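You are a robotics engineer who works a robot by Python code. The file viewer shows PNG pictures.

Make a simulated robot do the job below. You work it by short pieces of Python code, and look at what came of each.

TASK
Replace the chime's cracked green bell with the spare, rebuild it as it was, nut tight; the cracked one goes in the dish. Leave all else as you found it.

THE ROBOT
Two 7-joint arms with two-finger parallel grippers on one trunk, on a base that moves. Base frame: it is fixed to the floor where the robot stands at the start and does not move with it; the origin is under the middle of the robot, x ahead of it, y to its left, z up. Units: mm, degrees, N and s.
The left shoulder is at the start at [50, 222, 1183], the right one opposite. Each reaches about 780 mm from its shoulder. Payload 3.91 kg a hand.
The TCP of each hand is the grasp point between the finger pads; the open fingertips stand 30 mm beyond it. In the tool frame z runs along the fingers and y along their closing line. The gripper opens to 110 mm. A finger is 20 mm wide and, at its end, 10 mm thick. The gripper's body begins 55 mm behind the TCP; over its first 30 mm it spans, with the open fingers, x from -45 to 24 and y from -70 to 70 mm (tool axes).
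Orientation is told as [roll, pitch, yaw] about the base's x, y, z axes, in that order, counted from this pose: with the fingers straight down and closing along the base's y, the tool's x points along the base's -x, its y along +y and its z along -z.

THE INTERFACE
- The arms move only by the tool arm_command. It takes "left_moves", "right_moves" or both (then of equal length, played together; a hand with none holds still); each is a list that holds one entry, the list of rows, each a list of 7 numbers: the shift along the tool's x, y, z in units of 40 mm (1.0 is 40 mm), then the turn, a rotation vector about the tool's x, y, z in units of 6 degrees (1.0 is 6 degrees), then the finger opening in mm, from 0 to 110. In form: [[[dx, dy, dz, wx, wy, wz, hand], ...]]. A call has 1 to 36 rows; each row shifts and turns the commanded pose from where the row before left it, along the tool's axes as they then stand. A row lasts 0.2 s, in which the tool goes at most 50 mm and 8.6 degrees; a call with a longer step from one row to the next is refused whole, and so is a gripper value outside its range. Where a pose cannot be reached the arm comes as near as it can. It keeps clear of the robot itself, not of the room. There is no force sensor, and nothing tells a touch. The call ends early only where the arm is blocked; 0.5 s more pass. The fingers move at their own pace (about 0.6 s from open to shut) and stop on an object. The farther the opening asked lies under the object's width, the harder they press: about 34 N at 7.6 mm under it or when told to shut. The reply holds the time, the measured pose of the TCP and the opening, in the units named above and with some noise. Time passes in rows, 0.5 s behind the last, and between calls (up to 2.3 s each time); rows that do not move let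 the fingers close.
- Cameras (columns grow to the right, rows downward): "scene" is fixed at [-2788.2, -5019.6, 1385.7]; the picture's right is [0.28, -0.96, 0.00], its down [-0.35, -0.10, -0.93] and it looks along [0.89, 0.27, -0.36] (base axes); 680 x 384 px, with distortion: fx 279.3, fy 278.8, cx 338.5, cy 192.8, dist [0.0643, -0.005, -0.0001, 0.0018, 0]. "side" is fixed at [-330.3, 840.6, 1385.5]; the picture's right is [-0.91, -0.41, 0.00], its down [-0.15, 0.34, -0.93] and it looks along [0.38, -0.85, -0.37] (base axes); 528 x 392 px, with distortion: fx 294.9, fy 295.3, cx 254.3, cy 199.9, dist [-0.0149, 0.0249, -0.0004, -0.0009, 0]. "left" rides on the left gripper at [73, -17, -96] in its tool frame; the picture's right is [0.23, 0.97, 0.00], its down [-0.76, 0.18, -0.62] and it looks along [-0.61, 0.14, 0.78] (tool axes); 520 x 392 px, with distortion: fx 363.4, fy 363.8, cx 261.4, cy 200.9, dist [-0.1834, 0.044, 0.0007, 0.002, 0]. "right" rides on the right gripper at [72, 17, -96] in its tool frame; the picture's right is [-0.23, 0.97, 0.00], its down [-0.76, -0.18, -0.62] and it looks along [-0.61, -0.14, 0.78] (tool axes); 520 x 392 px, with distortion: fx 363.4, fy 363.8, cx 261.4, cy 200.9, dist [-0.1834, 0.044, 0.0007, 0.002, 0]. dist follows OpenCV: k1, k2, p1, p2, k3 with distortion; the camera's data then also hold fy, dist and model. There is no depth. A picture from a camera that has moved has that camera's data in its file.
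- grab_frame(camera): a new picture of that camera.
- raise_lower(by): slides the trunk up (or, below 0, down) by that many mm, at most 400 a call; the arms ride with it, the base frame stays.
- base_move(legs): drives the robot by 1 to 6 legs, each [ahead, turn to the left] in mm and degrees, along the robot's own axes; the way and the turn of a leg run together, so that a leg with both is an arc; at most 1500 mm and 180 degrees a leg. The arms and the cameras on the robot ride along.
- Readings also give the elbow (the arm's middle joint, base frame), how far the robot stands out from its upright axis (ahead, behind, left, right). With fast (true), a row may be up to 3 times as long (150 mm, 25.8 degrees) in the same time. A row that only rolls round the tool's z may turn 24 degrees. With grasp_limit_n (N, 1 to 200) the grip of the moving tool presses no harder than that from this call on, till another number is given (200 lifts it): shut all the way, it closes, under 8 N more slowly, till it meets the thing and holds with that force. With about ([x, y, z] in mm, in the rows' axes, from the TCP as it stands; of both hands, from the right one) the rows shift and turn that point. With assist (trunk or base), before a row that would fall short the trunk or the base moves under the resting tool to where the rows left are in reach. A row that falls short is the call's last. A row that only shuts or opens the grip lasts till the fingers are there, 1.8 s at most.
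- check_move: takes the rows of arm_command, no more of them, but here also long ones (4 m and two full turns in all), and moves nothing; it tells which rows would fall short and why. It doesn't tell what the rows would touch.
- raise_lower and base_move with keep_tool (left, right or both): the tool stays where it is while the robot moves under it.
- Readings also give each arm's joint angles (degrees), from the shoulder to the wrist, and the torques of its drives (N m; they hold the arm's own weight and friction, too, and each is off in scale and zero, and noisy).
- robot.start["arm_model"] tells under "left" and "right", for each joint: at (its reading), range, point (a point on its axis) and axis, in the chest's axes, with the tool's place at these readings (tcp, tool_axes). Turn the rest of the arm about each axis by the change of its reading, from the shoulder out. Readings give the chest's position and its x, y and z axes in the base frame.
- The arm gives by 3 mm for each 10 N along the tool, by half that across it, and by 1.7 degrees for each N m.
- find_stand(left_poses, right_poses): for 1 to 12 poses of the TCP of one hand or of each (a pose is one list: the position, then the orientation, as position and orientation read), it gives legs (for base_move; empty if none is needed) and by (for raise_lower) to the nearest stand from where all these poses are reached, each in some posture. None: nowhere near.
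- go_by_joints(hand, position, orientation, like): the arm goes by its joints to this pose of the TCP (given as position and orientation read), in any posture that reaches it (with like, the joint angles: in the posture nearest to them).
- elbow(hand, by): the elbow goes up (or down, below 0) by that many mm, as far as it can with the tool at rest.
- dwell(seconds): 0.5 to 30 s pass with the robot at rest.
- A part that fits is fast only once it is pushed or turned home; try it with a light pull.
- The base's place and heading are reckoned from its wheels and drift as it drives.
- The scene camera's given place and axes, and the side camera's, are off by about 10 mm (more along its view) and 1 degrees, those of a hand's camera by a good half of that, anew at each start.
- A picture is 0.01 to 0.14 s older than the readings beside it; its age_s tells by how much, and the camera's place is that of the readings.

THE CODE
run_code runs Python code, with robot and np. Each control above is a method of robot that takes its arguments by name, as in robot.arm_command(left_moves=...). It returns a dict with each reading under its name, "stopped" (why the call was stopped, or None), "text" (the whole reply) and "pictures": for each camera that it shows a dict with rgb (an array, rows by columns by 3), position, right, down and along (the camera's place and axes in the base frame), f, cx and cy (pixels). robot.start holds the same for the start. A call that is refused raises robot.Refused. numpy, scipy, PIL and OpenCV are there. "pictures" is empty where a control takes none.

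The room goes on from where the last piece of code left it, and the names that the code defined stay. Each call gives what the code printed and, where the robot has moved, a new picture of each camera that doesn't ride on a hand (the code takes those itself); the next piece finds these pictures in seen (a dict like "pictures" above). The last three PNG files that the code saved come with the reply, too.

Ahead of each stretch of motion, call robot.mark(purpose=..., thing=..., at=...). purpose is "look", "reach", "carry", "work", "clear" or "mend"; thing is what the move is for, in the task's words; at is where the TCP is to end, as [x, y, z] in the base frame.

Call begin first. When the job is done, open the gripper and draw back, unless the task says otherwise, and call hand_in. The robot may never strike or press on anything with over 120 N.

Request:
begin()

```text
The code runs in /workdir/runs/start0.
time_s: 0.0
left_position: [380.6, 136.4, 1155.5]
left_orientation: [0.1, -0.1, 0.1]
left_width: 110.1
left_joint angles: [113.6, 39.5, -86.6, 107.7, -66.7, 101.5, -108.8]
left_joint torques: [10.75, -0.76, 5.06, -1.99, -0.07, -0.03, 0.03]
left_elbow: [271.1, 396.2, 1280.7]
right_position: [378.3, -212.0, 1110.8]
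right_orientation: [0.0, 0.0, 0.0]
right_width: 110.1
right_joint angles: [87.3, 51.2, -62.7, 114.9, -80.4, 113.4, -114.7]
right_joint torques: [10.78, 0.35, 5.49, -0.98, 0.02, 0.02, -0.12]
right_elbow: [249.0, -442.2, 1180.9]
trunk travel left (down, up): [-425.0, 57.0]
robot x, y, heading: [-4.2, -1.1, 0.0]
stands out: [425.0, 293.0, 455.0, 513.0]
chest position: [0.0, -0.2, 1183.0]
chest axes: [[1.0, 0.0, 0.0], [0.0, 1.0, 0.0], [0.0, 0.0, 1.0]]
at 0 s; pictures: scene, side
```

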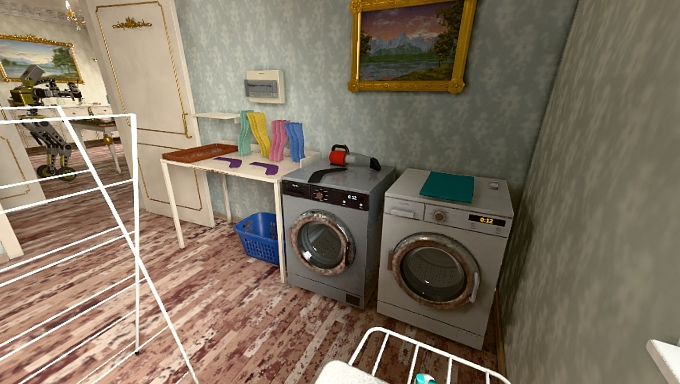

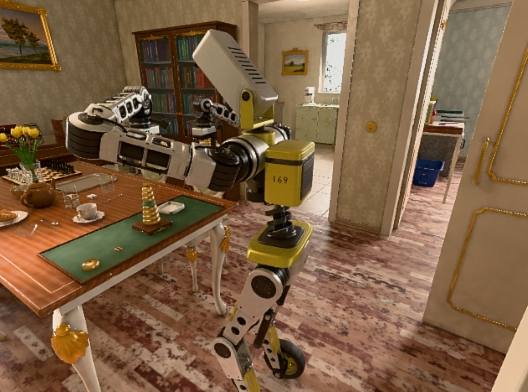

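```python
from PIL import Image
import json
def save(p,name,scale=2,crop=None):
    im=Image.fromarray(p['rgb'])
    if crop: im=im.crop(crop)
    im=im.resize((int(im.width*scale),int(im.height*scale)),Image.LANCZOS)
    im.save(name)
print(robot.start.keys())
L=robot.grab_frame(camera='left'); R=robot.grab_frame(camera='right')
print(L['text'])
pl=L['pictures']['left']; pr=R['pictures']['right']
print({k:v for k,v in pl.items() if k!='rgb'})
print({k:v for k,v in pr.items() if k!='rgb'})
save(pl,'l.png');save(pr,'r.png')
save(robot.start['pictures']['side'],'s.png',5,(20,150,260,310))
print(robot.start['arm_model'])
```

```text
dict_keys(['stopped', 'text', 'time_s', 'left_position', 'left_orientation', 'left_width', 'left_joint angles', 'left_joint torques', 'left_elbow', 'right_position', 'right_orientation', 'right_width', 'right_joint angles', 'right_joint torques', 'right_elbow', 'trunk travel left (down, up)', 'robot x, y, heading', 'stands out', 'chest position', 'chest axes', 'pictures', 'arm_model'])
taken
{'position': array([ 306.8,  120.6, 1253.2]), 'right': array([-2.262e-01,  9.740e-01, -2.000e-04]), 'down': array([0.7605, 0.1767, 0.6249]), 'along': array([ 0.6087,  0.1413, -0.7807]), 'f': 363.4, 'cx': 261.4, 'cy': 200.9, 'fy': 363.8, 'dist': array([-0.1834,  0.044 ,  0.0007,  0.002 ,  0.    ]), 'model': 'radial', 'age_s': 0.026}
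{'position': array([ 305.5, -197.3, 1206. ]), 'right': array([ 2.263e-01,  9.740e-01, -6.000e-04]), 'down': array([ 0.7624, -0.1767,  0.6225]), 'along': array([ 0.6063, -0.1413, -0.7826]), 'f': 363.4, 'cx': 261.4, 'cy': 200.9, 'fy': 363.8, 'dist': array([-0.1834,  0.044 ,  0.0007,  0.002 ,  0.    ]), 'model': 'radial', 'age_s': 0.04}
{'left': {'at': [113.6, 39.46, -86.63, 107.69, -66.74, 101.47, -108.8], 'range': [[-66.0, 170.0], [-23.0, 147.0], [-147.0, 147.0], [2.0, 144.0], [-164.0, 164.0], [-115.0, 115.0], [-172.0, 172.0]], 'point': [[50.0, 157.8, 0.0], [50.0, 222.2, 0.0], [113.2, 279.0, 27.6], [271.7, 395.9, 98.1], [317.7, 317.9, 124.3], [379.7, 136.3, 163.3], [379.8, 136.3, 108.3]], 'axis': [[0.0, -1.0, 0.0], [-0.4003, 0.0, 0.9164], [-0.7075, -0.6355, -0.3091], [0.4339, -0.0454, -0.8998], [-0.3164, 0.9275, -0.1993], [0.9464, 0.3231, 0.0011], [-0.0012, 0.0001, 1.0]], 'slides': [False, False, False, False, False, False, False], 'tcp': [379.9, 136.2, -26.7], 'tool_axes': [[-1.0, -0.0009, -0.0012], [-0.0009, 1.0, -0.0001], [0.0012, -0.0001, -1.0]]}, 'right': {'at': [87.33, 51.23, -62.75, 114.92, -80.36, 113.42, -114.67], 'range': [[-66.0, 170.0], [-23.0, 147.0], [-147.0, 147.0], [2.0, 144.0], [-164.0, 164.0], [-115.0, 115.0], [-172.0, 172.0]], 'point': [[50.0, -157.8, 0.0], [50.0, -222.2, 0.0], [105.8, -291.8, -2.6], [250.4, -443.1, -0.2], [303.1, -375.8, 39.5], [378.3, -212.6, 117.4], [378.2, -212.5, 62.4]], 'axis': [[0.0, -1.0, 0.0], [-0.0466, 0.0, -0.9989], [0.6255, -0.7797, -0.0292], [-0.3152, -0.2867, 0.9047], [0.3836, 0.8334, 0.3978], [-0.9086, 0.4178, 0.001], [-0.0007, 0.0008, -1.0]], 'slides': [False, False, False, False, False, False, False], 'tcp': [378.1, -212.4, -72.6], 'tool_axes': [[-1.0, 0.0004, 0.0007], [0.0004, 1.0, 0.0008], [-0.0007, 0.0008, -1.0]]}}
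at 0 s; pictures: l.png, r.png, s.png
```

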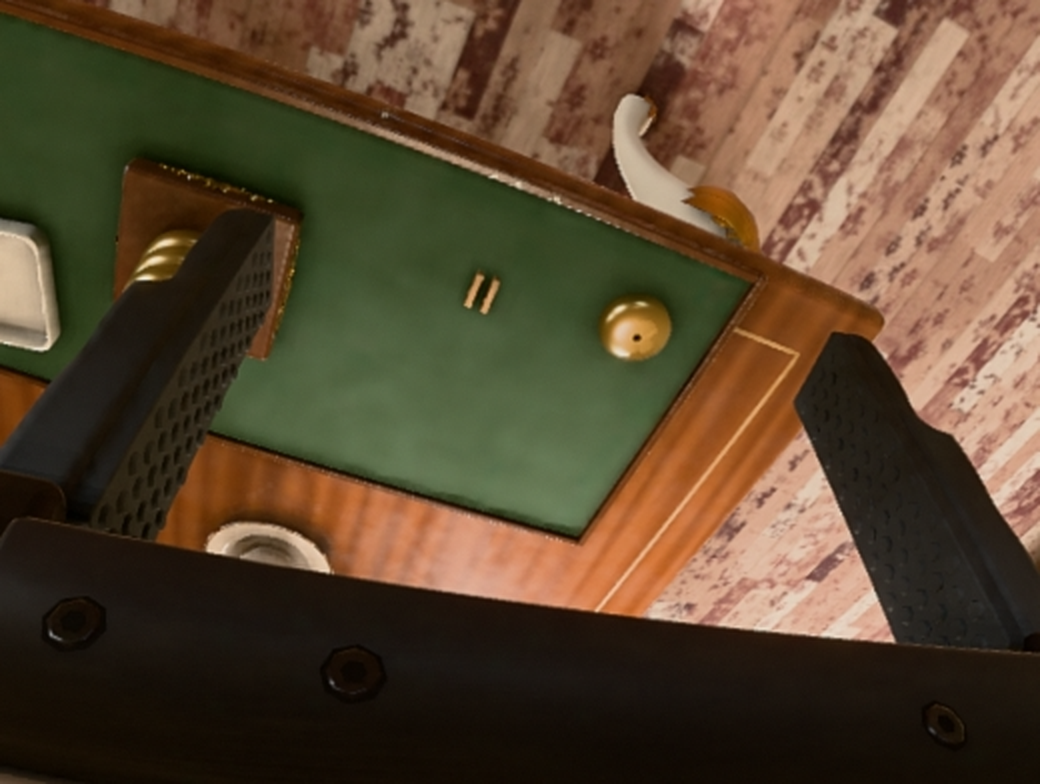

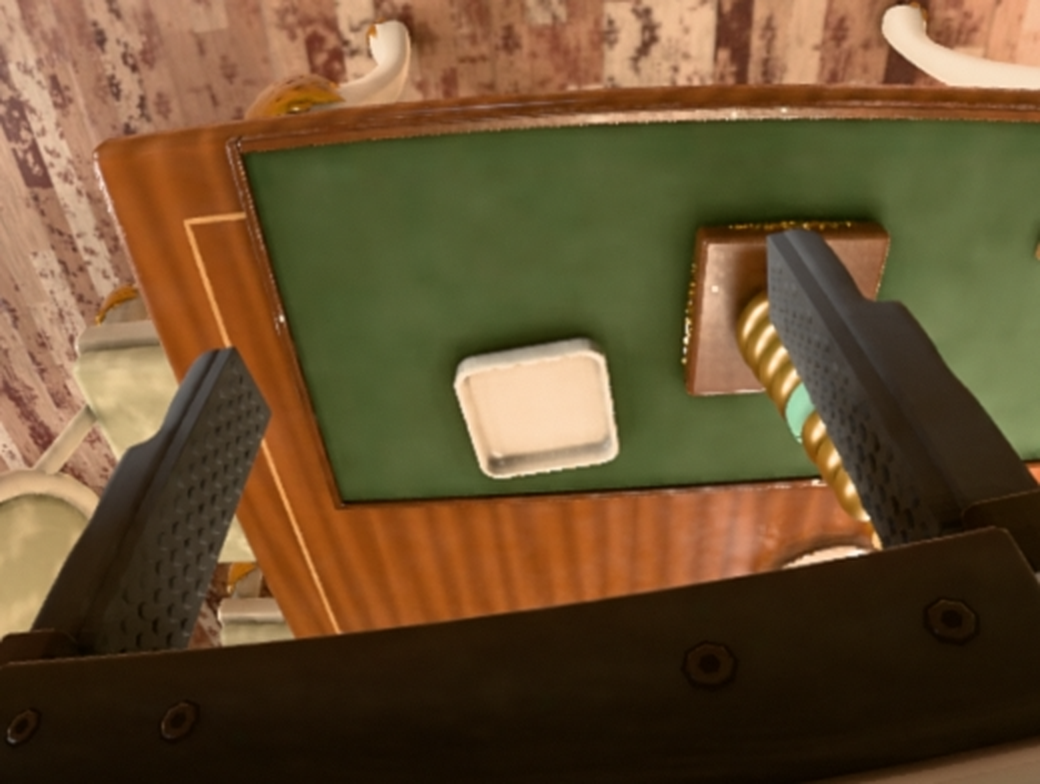

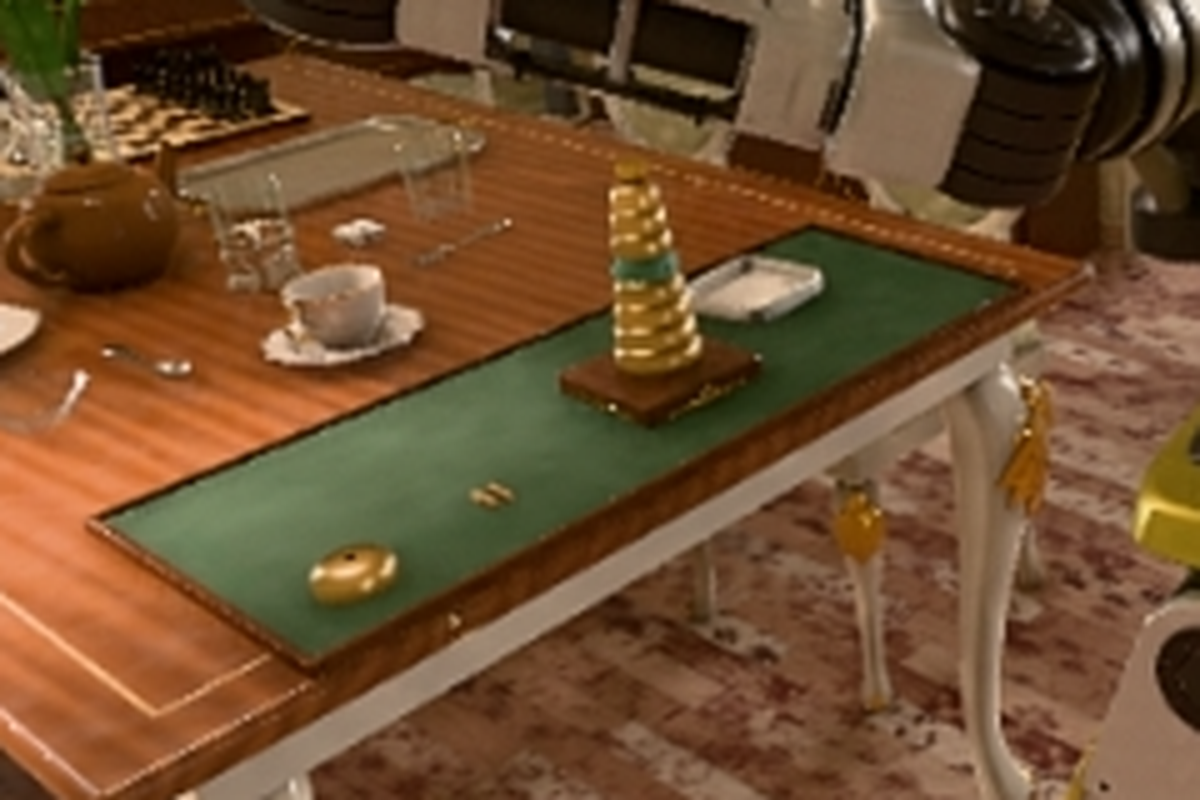

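```python
import cv2
from scipy.spatial.transform import Rotation as Rot
def Kd(p):
    return np.array([[p['f'],0,p['cx']],[0,p.get('fy',p['f']),p['cy']],[0,0,1.]]),np.array(p['dist'],float)
def Rc(p):
    M=np.array([p['right'],p['down'],p['along']],float).T
    u,s,v=np.linalg.svd(M); return u@v
def ray(p,u,v):
    K,d=Kd(p)
    x=cv2.undistortPointsIter(np.array([[[u,v]]],float),K,d,None,None,(3,100,1e-9))[0,0]
    r=Rc(p)@np.array([x[0],x[1],1.]); return np.array(p['position'],float),r/np.linalg.norm(r)
def proj(p,X):
    K,d=Kd(p); X=np.atleast_2d(np.array(X,float))
    Y=(X-np.array(p['position']))@Rc(p)
    return cv2.projectPoints(Y,np.zeros(3),np.zeros(3),K,d)[0][:,0]
def onz(p,u,v,z):
    o,r=ray(p,u,v); return o+r*(z-o[2])/r[2]
def tri(*obs):
    A=np.zeros((3,3));b=np.zeros(3);rs=[]
    for p,u,v in obs:
        o,r=ray(p,u,v);M=np.eye(3)-np.outer(r,r);A+=M;b+=M@o;rs.append((o,M))
    X=np.linalg.solve(A,b);return X,[round(float(np.linalg.norm(M@(X-o))),1) for o,M in rs]
from PIL import ImageDraw
def zoom(p,name,crop,scale=6,grid=10,marks=()):
    rgb=p['rgb'] if isinstance(p,dict) else p
    x0,y0,x1,y1=[int(c) for c in crop]
    im=Image.fromarray(rgb).crop((x0,y0,x1,y1)).resize((int((x1-x0)*scale),int((y1-y0)*scale)),Image.BICUBIC)
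    d=ImageDraw.Draw(im)
    if grid:
        for x in range((x0//grid+1)*grid,x1,grid):
            X=(x-x0+.5)*scale; d.line([(X,0),(X,8)],fill=(255,255,255)); d.text((X+2,8),str(x),fill=(255,255,0))
        for y in range((y0//grid+1)*grid,y1,grid):
            Y=(y-y0+.5)*scale; d.line([(0,Y),(8,Y)],fill=(255,255,255)); d.text((10,Y-5),str(y),fill=(255,255,0))
    for m in marks:
        X=(m[0]-x0+.5)*scale;Y=(m[1]-y0+.5)*scale
        d.ellipse([X-1.5,Y-1.5,X+1.5,Y+1.5],fill=(255,0,255))
    im.save(name); return im
def avg(cam,n=6):
    ps=[robot.grab_frame(camera=cam)['pictures'][cam] for i in range(n)]
    p=dict(ps[-1]); p['rgb']=np.clip(np.mean([q['rgb'].astype(float) for q in ps],0),0,255).round().astype(np.uint8)
    for k in ['position','right','down','along']: p[k]=np.mean([q[k] for q in ps],0)
    return p
ps0=avg('side');pl0=avg('left');pr0=avg('right')
zoom(ps0,'s.png',(120,172,195,245),14)
zoom(pl0,'l.png',(220,120,350,195),9)
zoom(pr0,'r.png',(330,100,460,290),6)
print({k:v for k,v in ps0.items() if k!='rgb'})
```

```text
{'position': array([-330.3,  840.6, 1385.5]), 'right': array([-0.9116, -0.4112,  0.    ]), 'down': array([-0.1523,  0.3376, -0.9289]), 'along': array([ 0.3819, -0.8468, -0.3703]), 'f': 294.9, 'cx': 254.3, 'cy': 199.9, 'fy': 295.3, 'dist': array([-0.0149,  0.0249, -0.0004, -0.0009,  0.    ]), 'model': 'radial', 'age_s': 0.031}
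at 0 s; pictures: s.png, l.png, r.png
```

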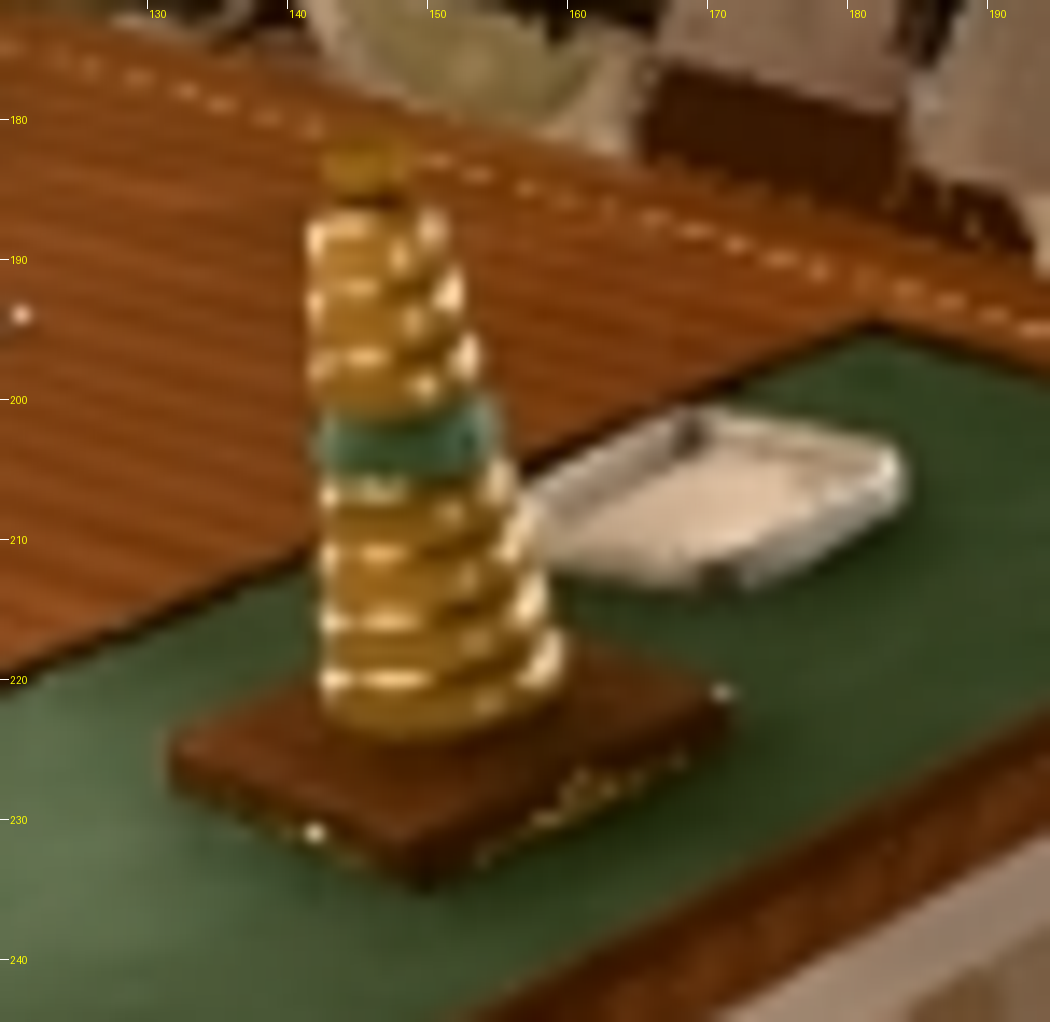

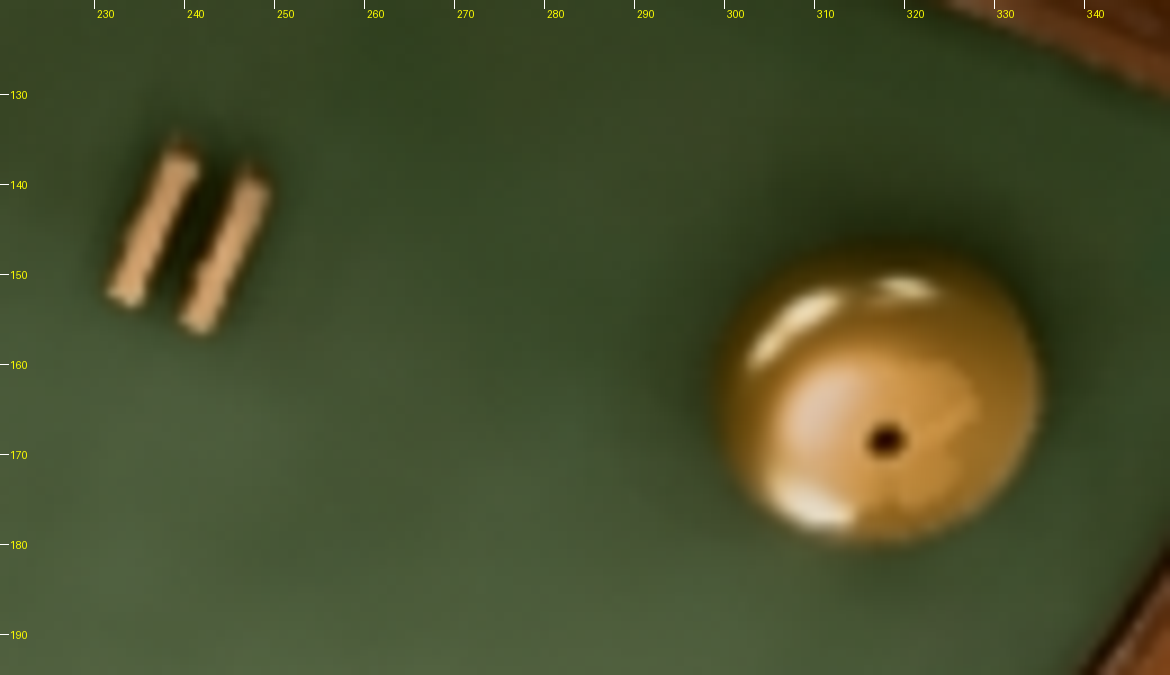

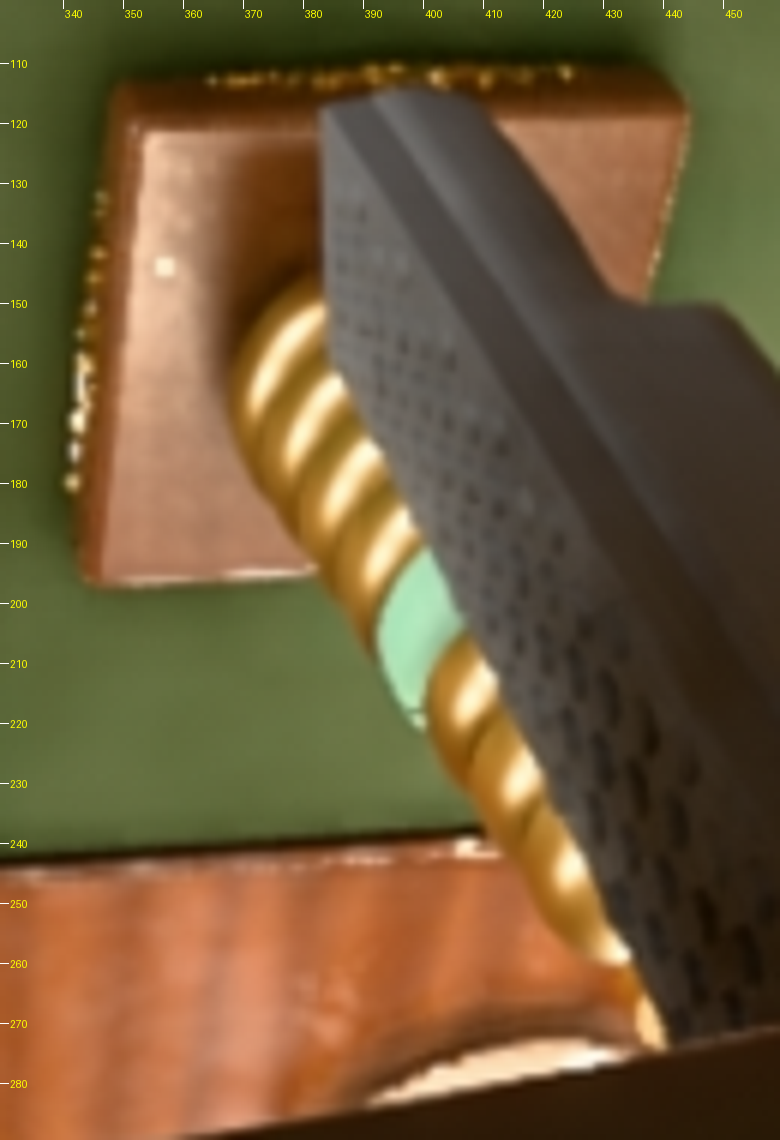

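```python
zoom(ps0,'s.png',(30,220,140,290),10)
zoom(pl0,'l.png',(0,60,170,230),6)
zoom(pr0,'r.png',(100,50,460,270),3,20)
print('spare hole',tri((pl0,318,168.4),(ps0,89.5,261)))
print('sticks',tri((pl0,240.5,146),(ps0,118.2,248.5)))
print('base corner near-left top',tri((pr0,443,119),(ps0,149,231),(pl0,150,110)))
print('base corner near-right top',tri((pr0,352,121),(ps0,171,221),(pl0,64,86)))
print('base far-left',tri((ps0,131.5,224.5),(pl0,132,179)))
print('dish',tri((pr0,269,204),(ps0,170,206.5)))
```

```text
spare hole (array([576.78583628, 268.60144142, 797.05816165]), [5.2, 5.2])
sticks (array([573.32151736, 148.56054868, 782.73170654]), [5.8, 5.8])
base corner near-left top (array([5.51381462e+02, 1.86098573e-01, 7.83324560e+02]), [8.7, 8.0, 14.0])
base corner near-right top (array([ 534.21570729, -124.97617013,  781.19573588]), [5.2, 6.5, 10.1])
base far-left (array([658.15629545,  -7.03435179, 799.1563745 ]), [5.5, 5.5])
dish (array([ 642.86050925, -262.37833541,  786.49992966]), [3.5, 3.5])
at 0 s; pictures: s.png, l.png, r.png
```

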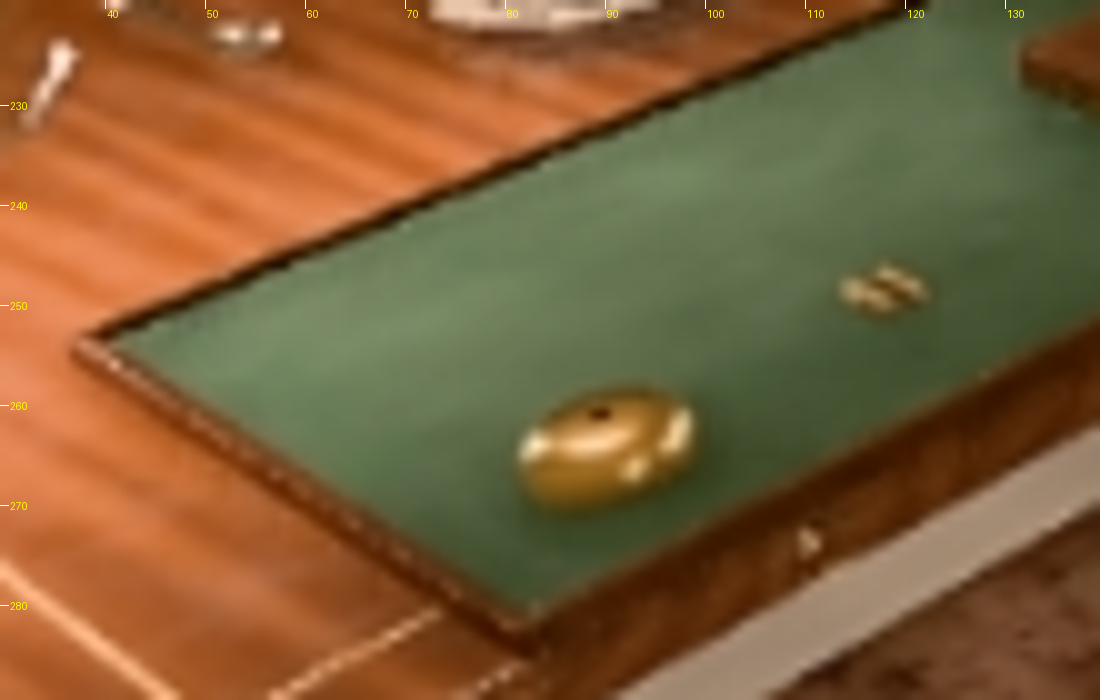

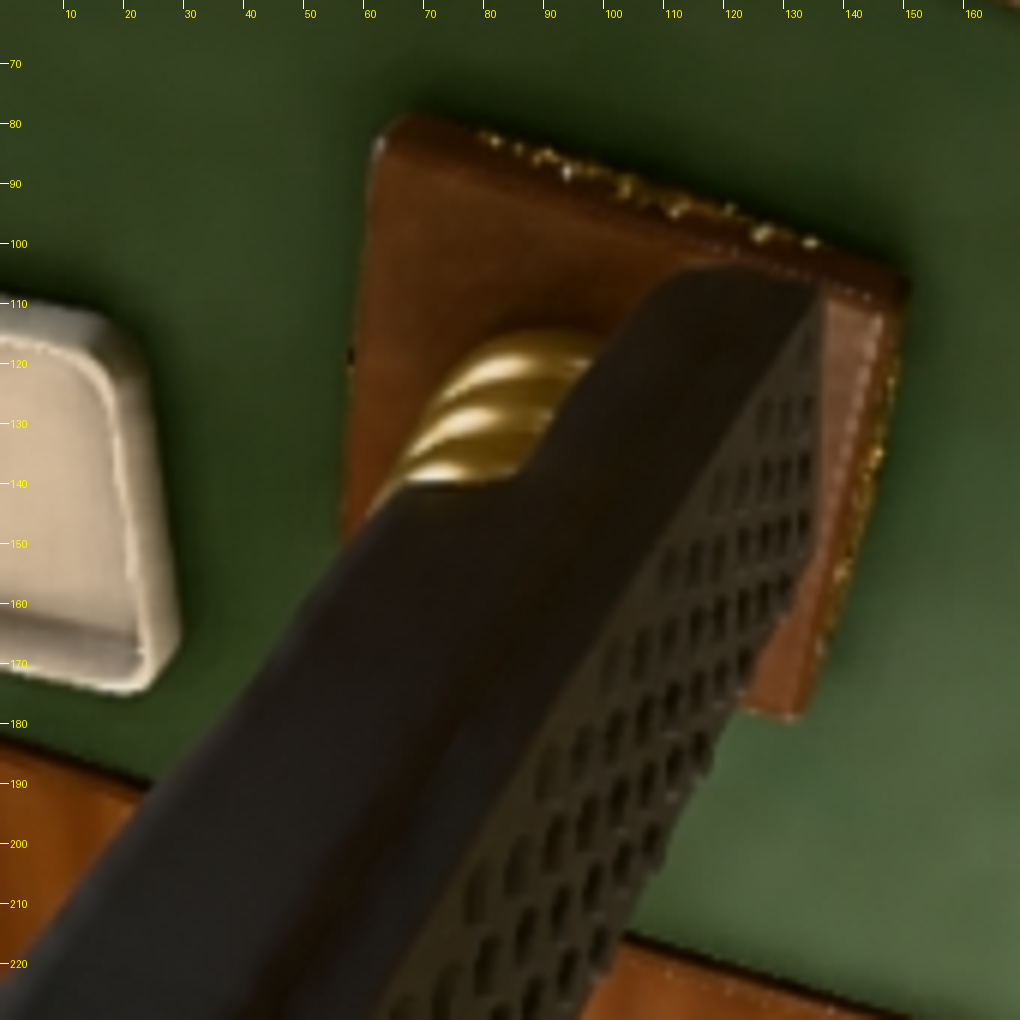

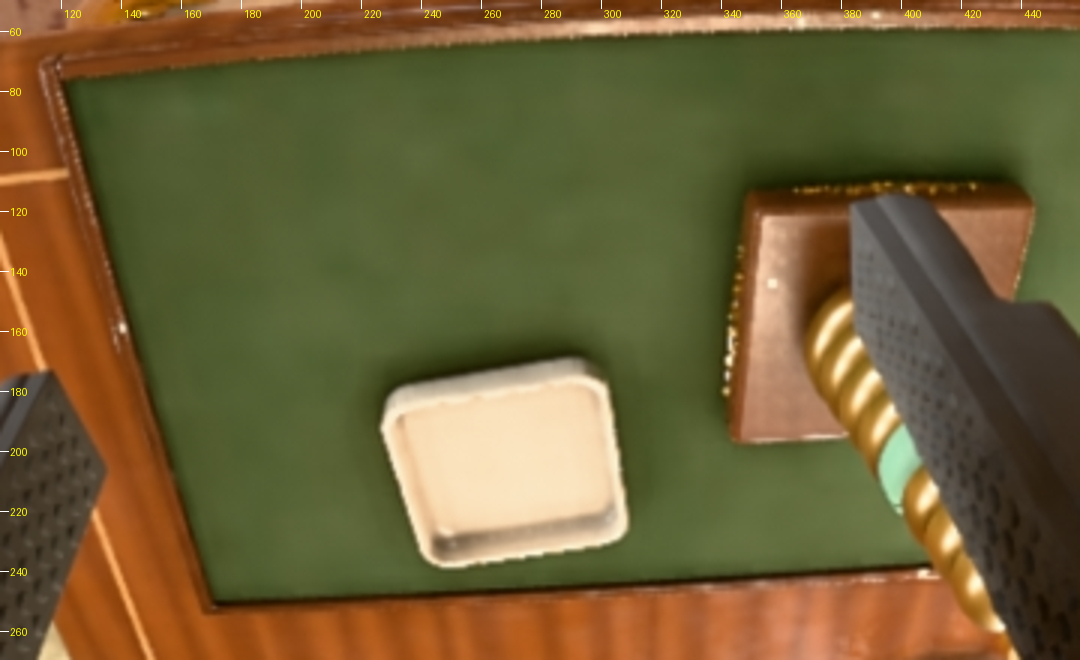

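```python
# heights on the chime from the side camera
def on_axis(p,u,v,xy):
    o,r=ray(p,u,v); t=((np.array(xy)-o[:2])@r[:2])/(r[:2]@r[:2]); return o+t*r
for v,u in [(182.5,145.5),(186,146),(203,148),(221,151)]: print(on_axis(ps0,u,v,(595,-68)).round())
print('mat corners',tri((pl0,381,140),(ps0,82,281)),tri((pl0,290,270),(ps0,38.5,253.5)),tri((pr0,121,76),(ps0,224,208)),tri((pr0,171,251),(ps0,182,195)))
print('table edge',onz(pr0,300,45,760),onz(pl0,200,45,760))
r=robot.find_stand(left_poses=[[595,-68,1020,0,0,0],[595,-68,900,0,0,0],[577,268,800,0,0,0],[573,148,800,0,0,0],[660,148,800,0,0,0]],right_poses=[[595,-68,1020,0,0,0],[595,-68,900,0,0,0],[643,-262,810,0,0,0]])
print(r['text'])
pts=[[x,y,z] for x in (0,100,200,300) for y in (0,) for z in (0,200,400,600,700,800,900)]
zoom(ps0,'s.png',(150,170,350,392),4,20,proj(ps0,pts))
zoom(robot.start['pictures']['scene'],'sc.png',(0,50,140,200),6,20,proj(robot.start['pictures']['scene'],pts))
```

```text
[595. -68. 984.]
[595. -68. 968.]
[596. -67. 889.]
[595. -68. 800.]
mat corners (array([513.97612181, 348.24429998, 785.2642832 ]), [5.0, 5.0]) (array([822.34030357, 296.30652629, 782.79435146]), [5.9, 5.9]) (array([ 408.81337105, -405.33791903,  765.22133088]), [0.5, 0.5]) (array([ 714.84147111, -453.43045295,  773.88108329]), [1.5, 1.5])
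table edge [ 428.3191817  -178.64639722  760.        ] [450.37402044  69.45942562 760.        ]
legs: [[225.0, 0.0]]
by: 0.0
at 0 s; pictures: scene, side, s.png, sc.png
```

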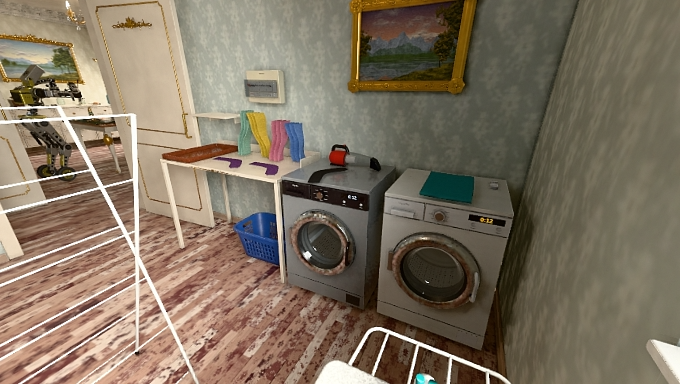

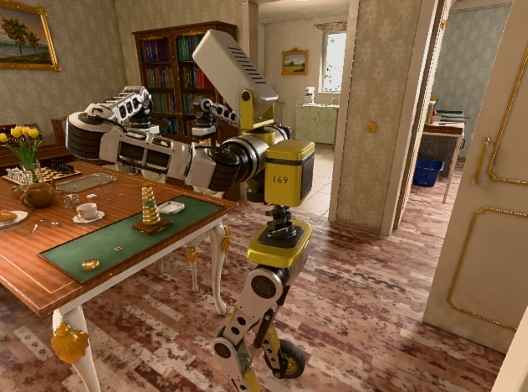

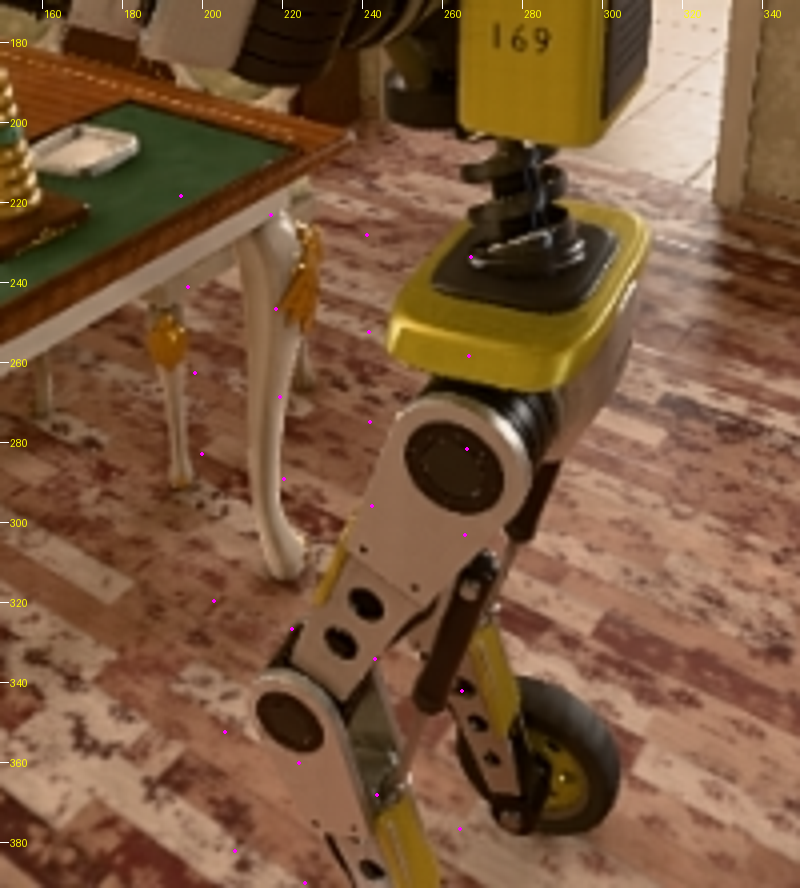

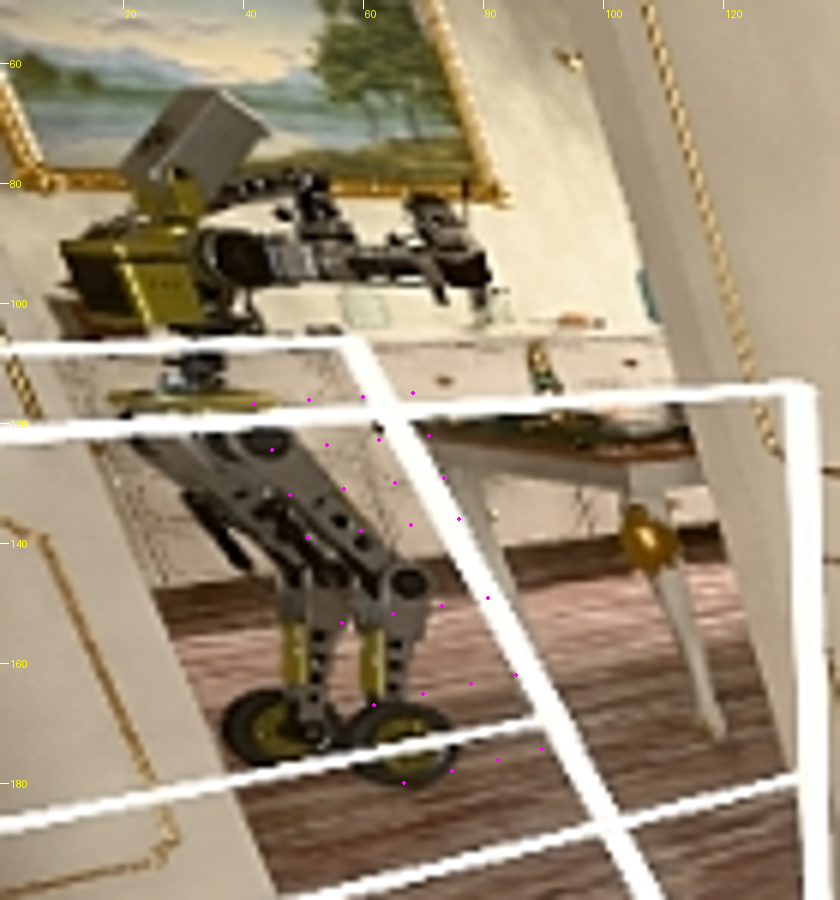

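```python
robot.mark(purpose='reach',thing='the chime',at=[580,136,1155])
r=robot.base_move(legs=[[200,0]])
print(r['text'])
pl1=avg('left');pr1=avg('right')
save(pl1,'l.png');save(pr1,'r.png')
```

```text
time_s: 1.9
left_position: [578.7, 138.1, 1156.7]
left_orientation: [0.0, 0.0, 0.4]
left_width: 110.1
left_joint angles: [113.6, 39.4, -86.6, 107.7, -66.7, 101.5, -108.8]
left_joint torques: [10.96, -0.56, 5.25, -2.07, -0.07, -0.05, 0.04]
left_elbow: [469.9, 395.5, 1281.9]
right_position: [577.9, -210.1, 1110.4]
right_orientation: [0.0, 0.0, 0.1]
right_width: 110.1
right_joint angles: [87.3, 51.2, -62.7, 114.9, -80.4, 113.4, -114.7]
right_joint torques: [10.49, 0.76, 5.35, -0.87, 0.01, -0.01, -0.12]
right_elbow: [452.3, -440.9, 1183.4]
trunk travel left (down, up): [-425.0, 57.0]
robot x, y, heading: [199.5, 1.0, 0.2]
stands out: [425.0, 293.0, 455.0, 513.0]
chest position: [198.5, 0.6, 1183.9]
chest axes: [[1.0, 0.0037, -0.0002], [-0.0037, 1.0, 0.0], [0.0002, 0.0, 1.0]]
at 2 s; pictures: scene, side, l.png, r.png
```

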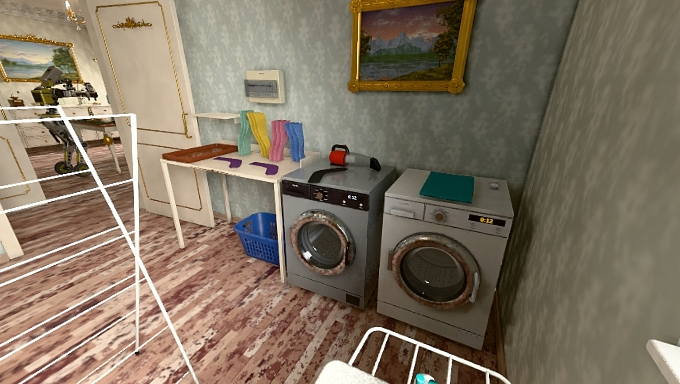

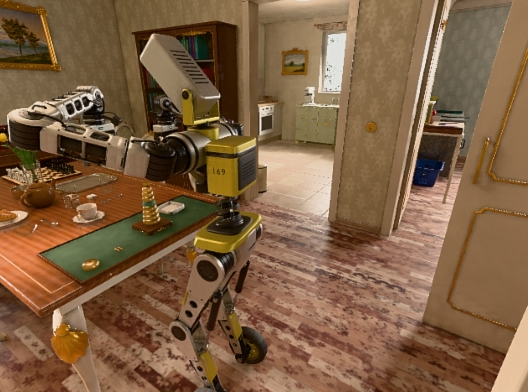

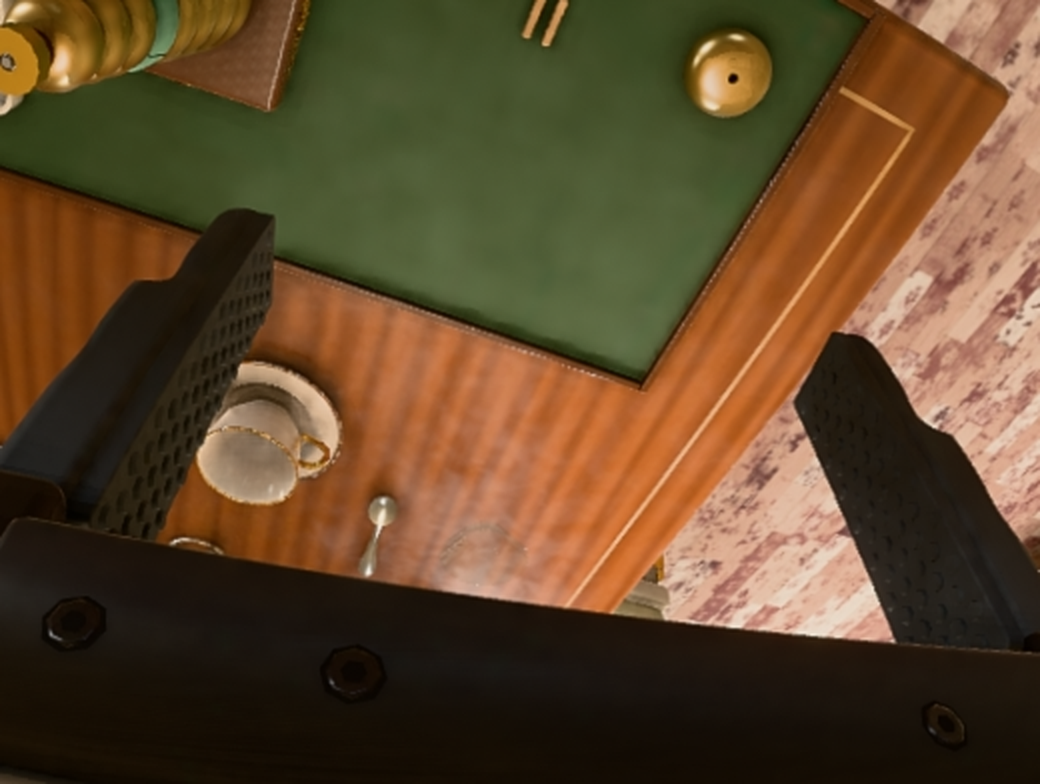

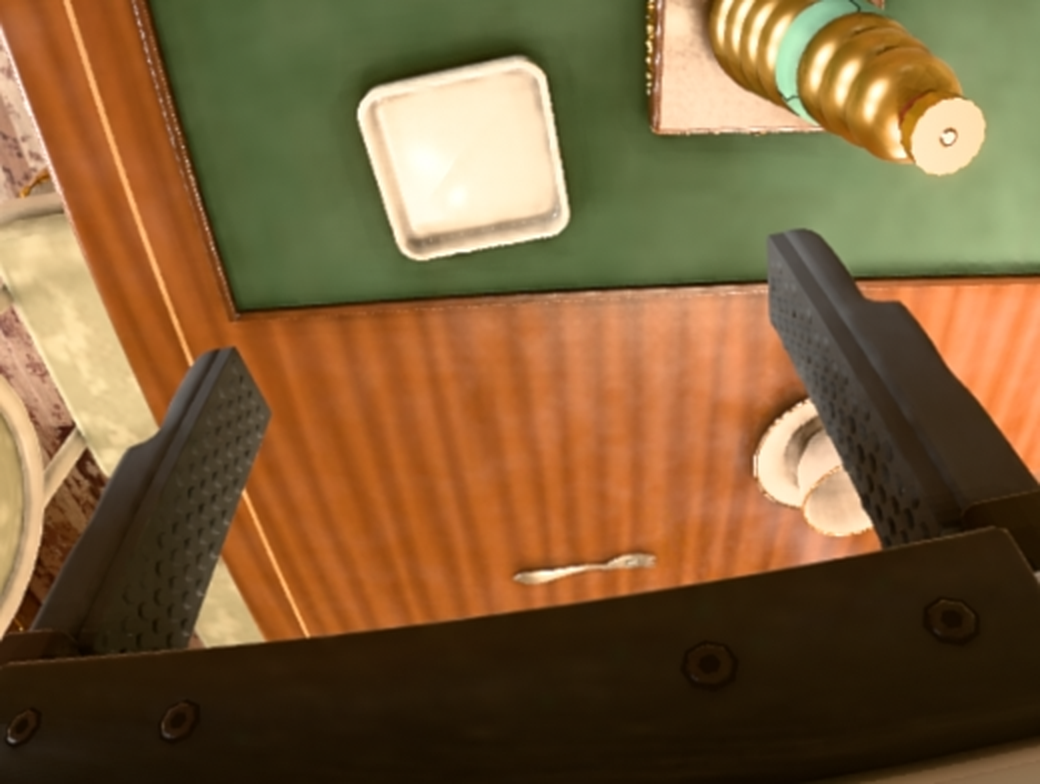

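```python
zoom(pr1,'r.png',(345,0,505,100),7)
zoom(pl1,'l.png',(0,0,160,70),7)
zoom(pl1,'l2.png',(250,0,400,70),7)
# reading noise
rs=[robot.grab_frame(camera='right') for i in range(8)]
print(rs[0].keys())
P=np.array([q['pictures']['right']['position'] for q in rs]);print(P.std(0),P.mean(0))
A=np.array([q['pictures']['right']['along'] for q in rs]);print(A.std(0))
```

```text
dict_keys(['stopped', 'text', 'taken', 'pictures'])
[5.68434189e-14 2.84217094e-14 2.27373675e-13] [ 504.8 -193.9 1205.4]
[1.11022302e-16 0.00000000e+00 0.00000000e+00]
at 2 s; pictures: r.png, l.png, l2.png
```

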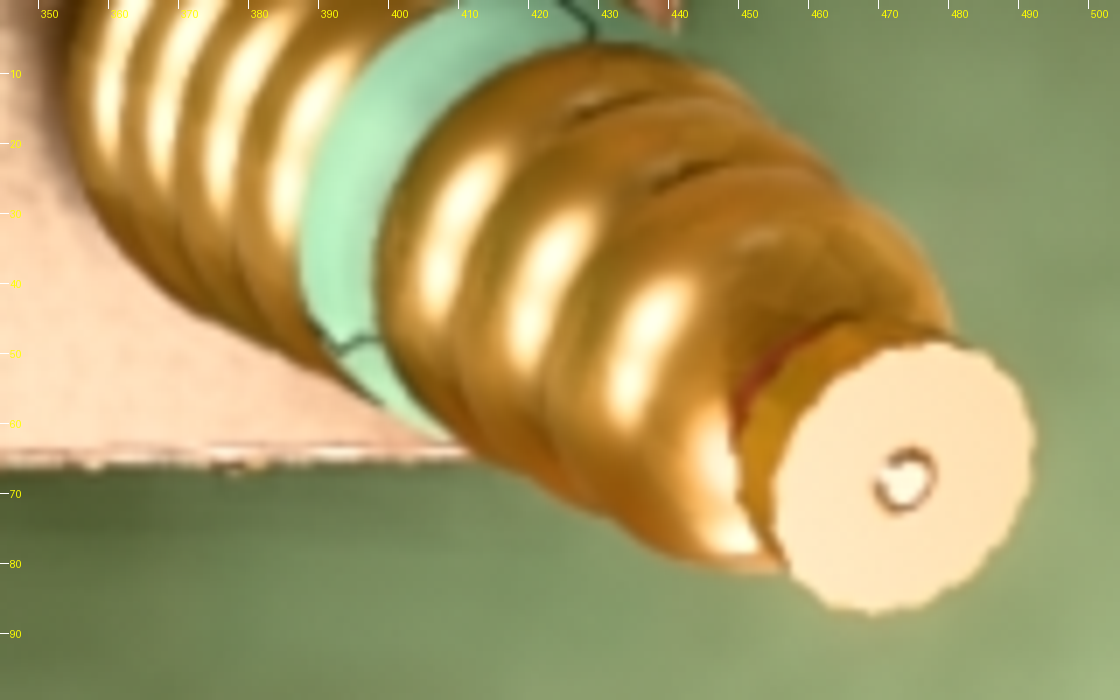

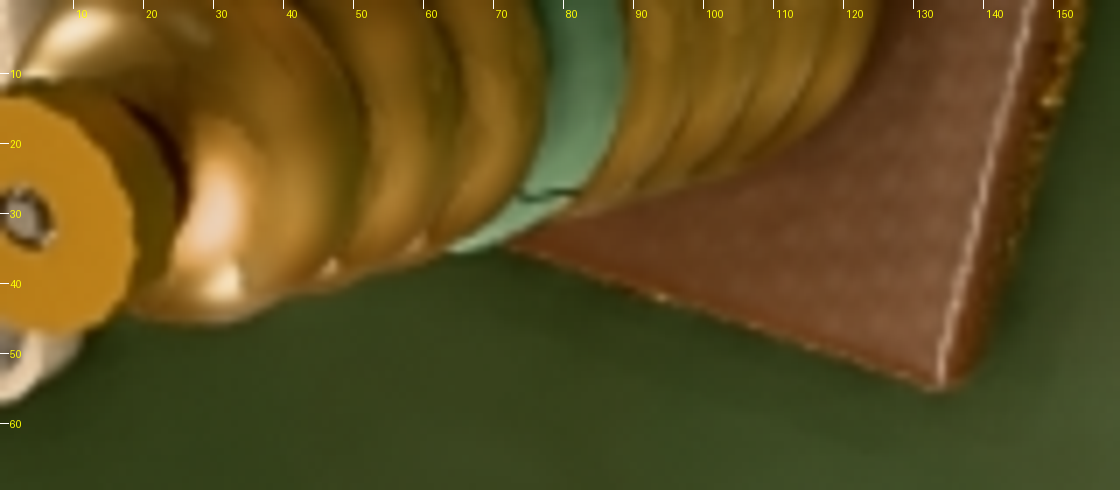

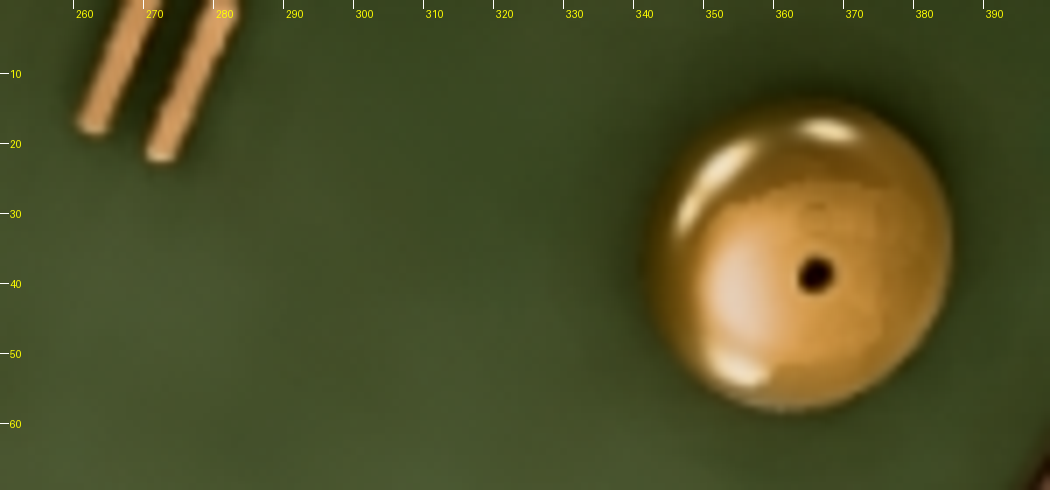

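```python
R0=np.diag([-1.,1,-1])
def Rtool(rpy): return Rot.from_euler('xyz',rpy,degrees=True).as_matrix()@R0
def rpy_of(R): return Rot.from_matrix(R@R0.T).as_euler('xyz',degrees=True)
rd0=robot.start; rd1=r
for rd,pp in ((rd0,(pl0,pr0)),(rd1,(pl1,pr1))):
  for h,p in zip(('left','right'),pp):
    Rt=Rtool(rd[h+'_orientation']);t=np.array(rd[h+'_position'])
    print(h,(Rt.T@(p['position']-t)).round(2),(Rt.T@Rc(p)).T.round(4).tolist())
def camtool(h,p,rd):
    Rt=Rtool(rd[h+'_orientation']);t=np.array(rd[h+'_position'])
    q=dict(p);q['position']=Rt.T@(p['position']-t);M=Rt.T@Rc(p);q['right'],q['down'],q['along']=M.T;return q
cl=camtool('left',pl0,rd0);cr=camtool('right',pr0,rd0)
pts=[[x,y,z] for x in(-10,10) for y in(-65,-55,55,65) for z in (30,)]+[[x,y,z] for x in(-10,10) for y in(-55,55) for z in (20,10,0,-10,-20,-30)]
def gam(p,g=0.6):
    q=dict(p);q['rgb']=((p['rgb']/255.)**g*255).astype(np.uint8);return q
a=zoom(gam(pl0),'a.png',(30,90,160,280),5,10,proj(cl,pts));b=zoom(gam(pl0),'a.png',(385,150,515,340),5,10,proj(cl,pts))
def hcat(ims,name):
    W=sum(i.width for i in ims);H=max(i.height for i in ims);o=Image.new('RGB',(W,H));x=0
    for i in ims:o.paste(i,(x,0));x+=i.width
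    o.save(name)
hcat([a,b],'l.png')
a=zoom(gam(pr1),'a.png',(20,160,150,350),5,10,proj(cr,pts));b=zoom(gam(pr1),'a.png',(370,100,500,290),5,10,proj(cr,pts))
hcat([a,b],'r.png')
import os;os.remove('a.png')
print(tri((pr1,473.5,68),(pl1,3,30.5)), tri((pl1,366,38.7),(pl0,318,168.4)))
```

```text
left [ 73.66 -15.5  -97.86] [[0.2245, 0.9745, 0.0015], [-0.7619, 0.1765, -0.6232], [-0.6076, 0.1388, 0.782]]
right [ 72.8  14.7 -95.2] [[-0.2263, 0.9741, 0.0006], [-0.7624, -0.1767, -0.6225], [-0.6063, -0.1413, 0.7826]]
left [ 72.91 -16.09 -95.4 ] [[0.2246, 0.9745, 0.0005], [-0.7618, 0.1759, -0.6234], [-0.6076, 0.1397, 0.7819]]
right [ 73.07  16.33 -95.  ] [[-0.2272, 0.9738, -0.0017], [-0.7617, -0.1788, -0.6228], [-0.6068, -0.1402, 0.7824]]
(array([603.14355797, -69.16734714, 972.97095478]), [1.9, 1.9]) (array([581.14730507, 271.11180808, 798.38916851]), [0.5, 0.5])
at 2 s; pictures: l.png, r.png
```

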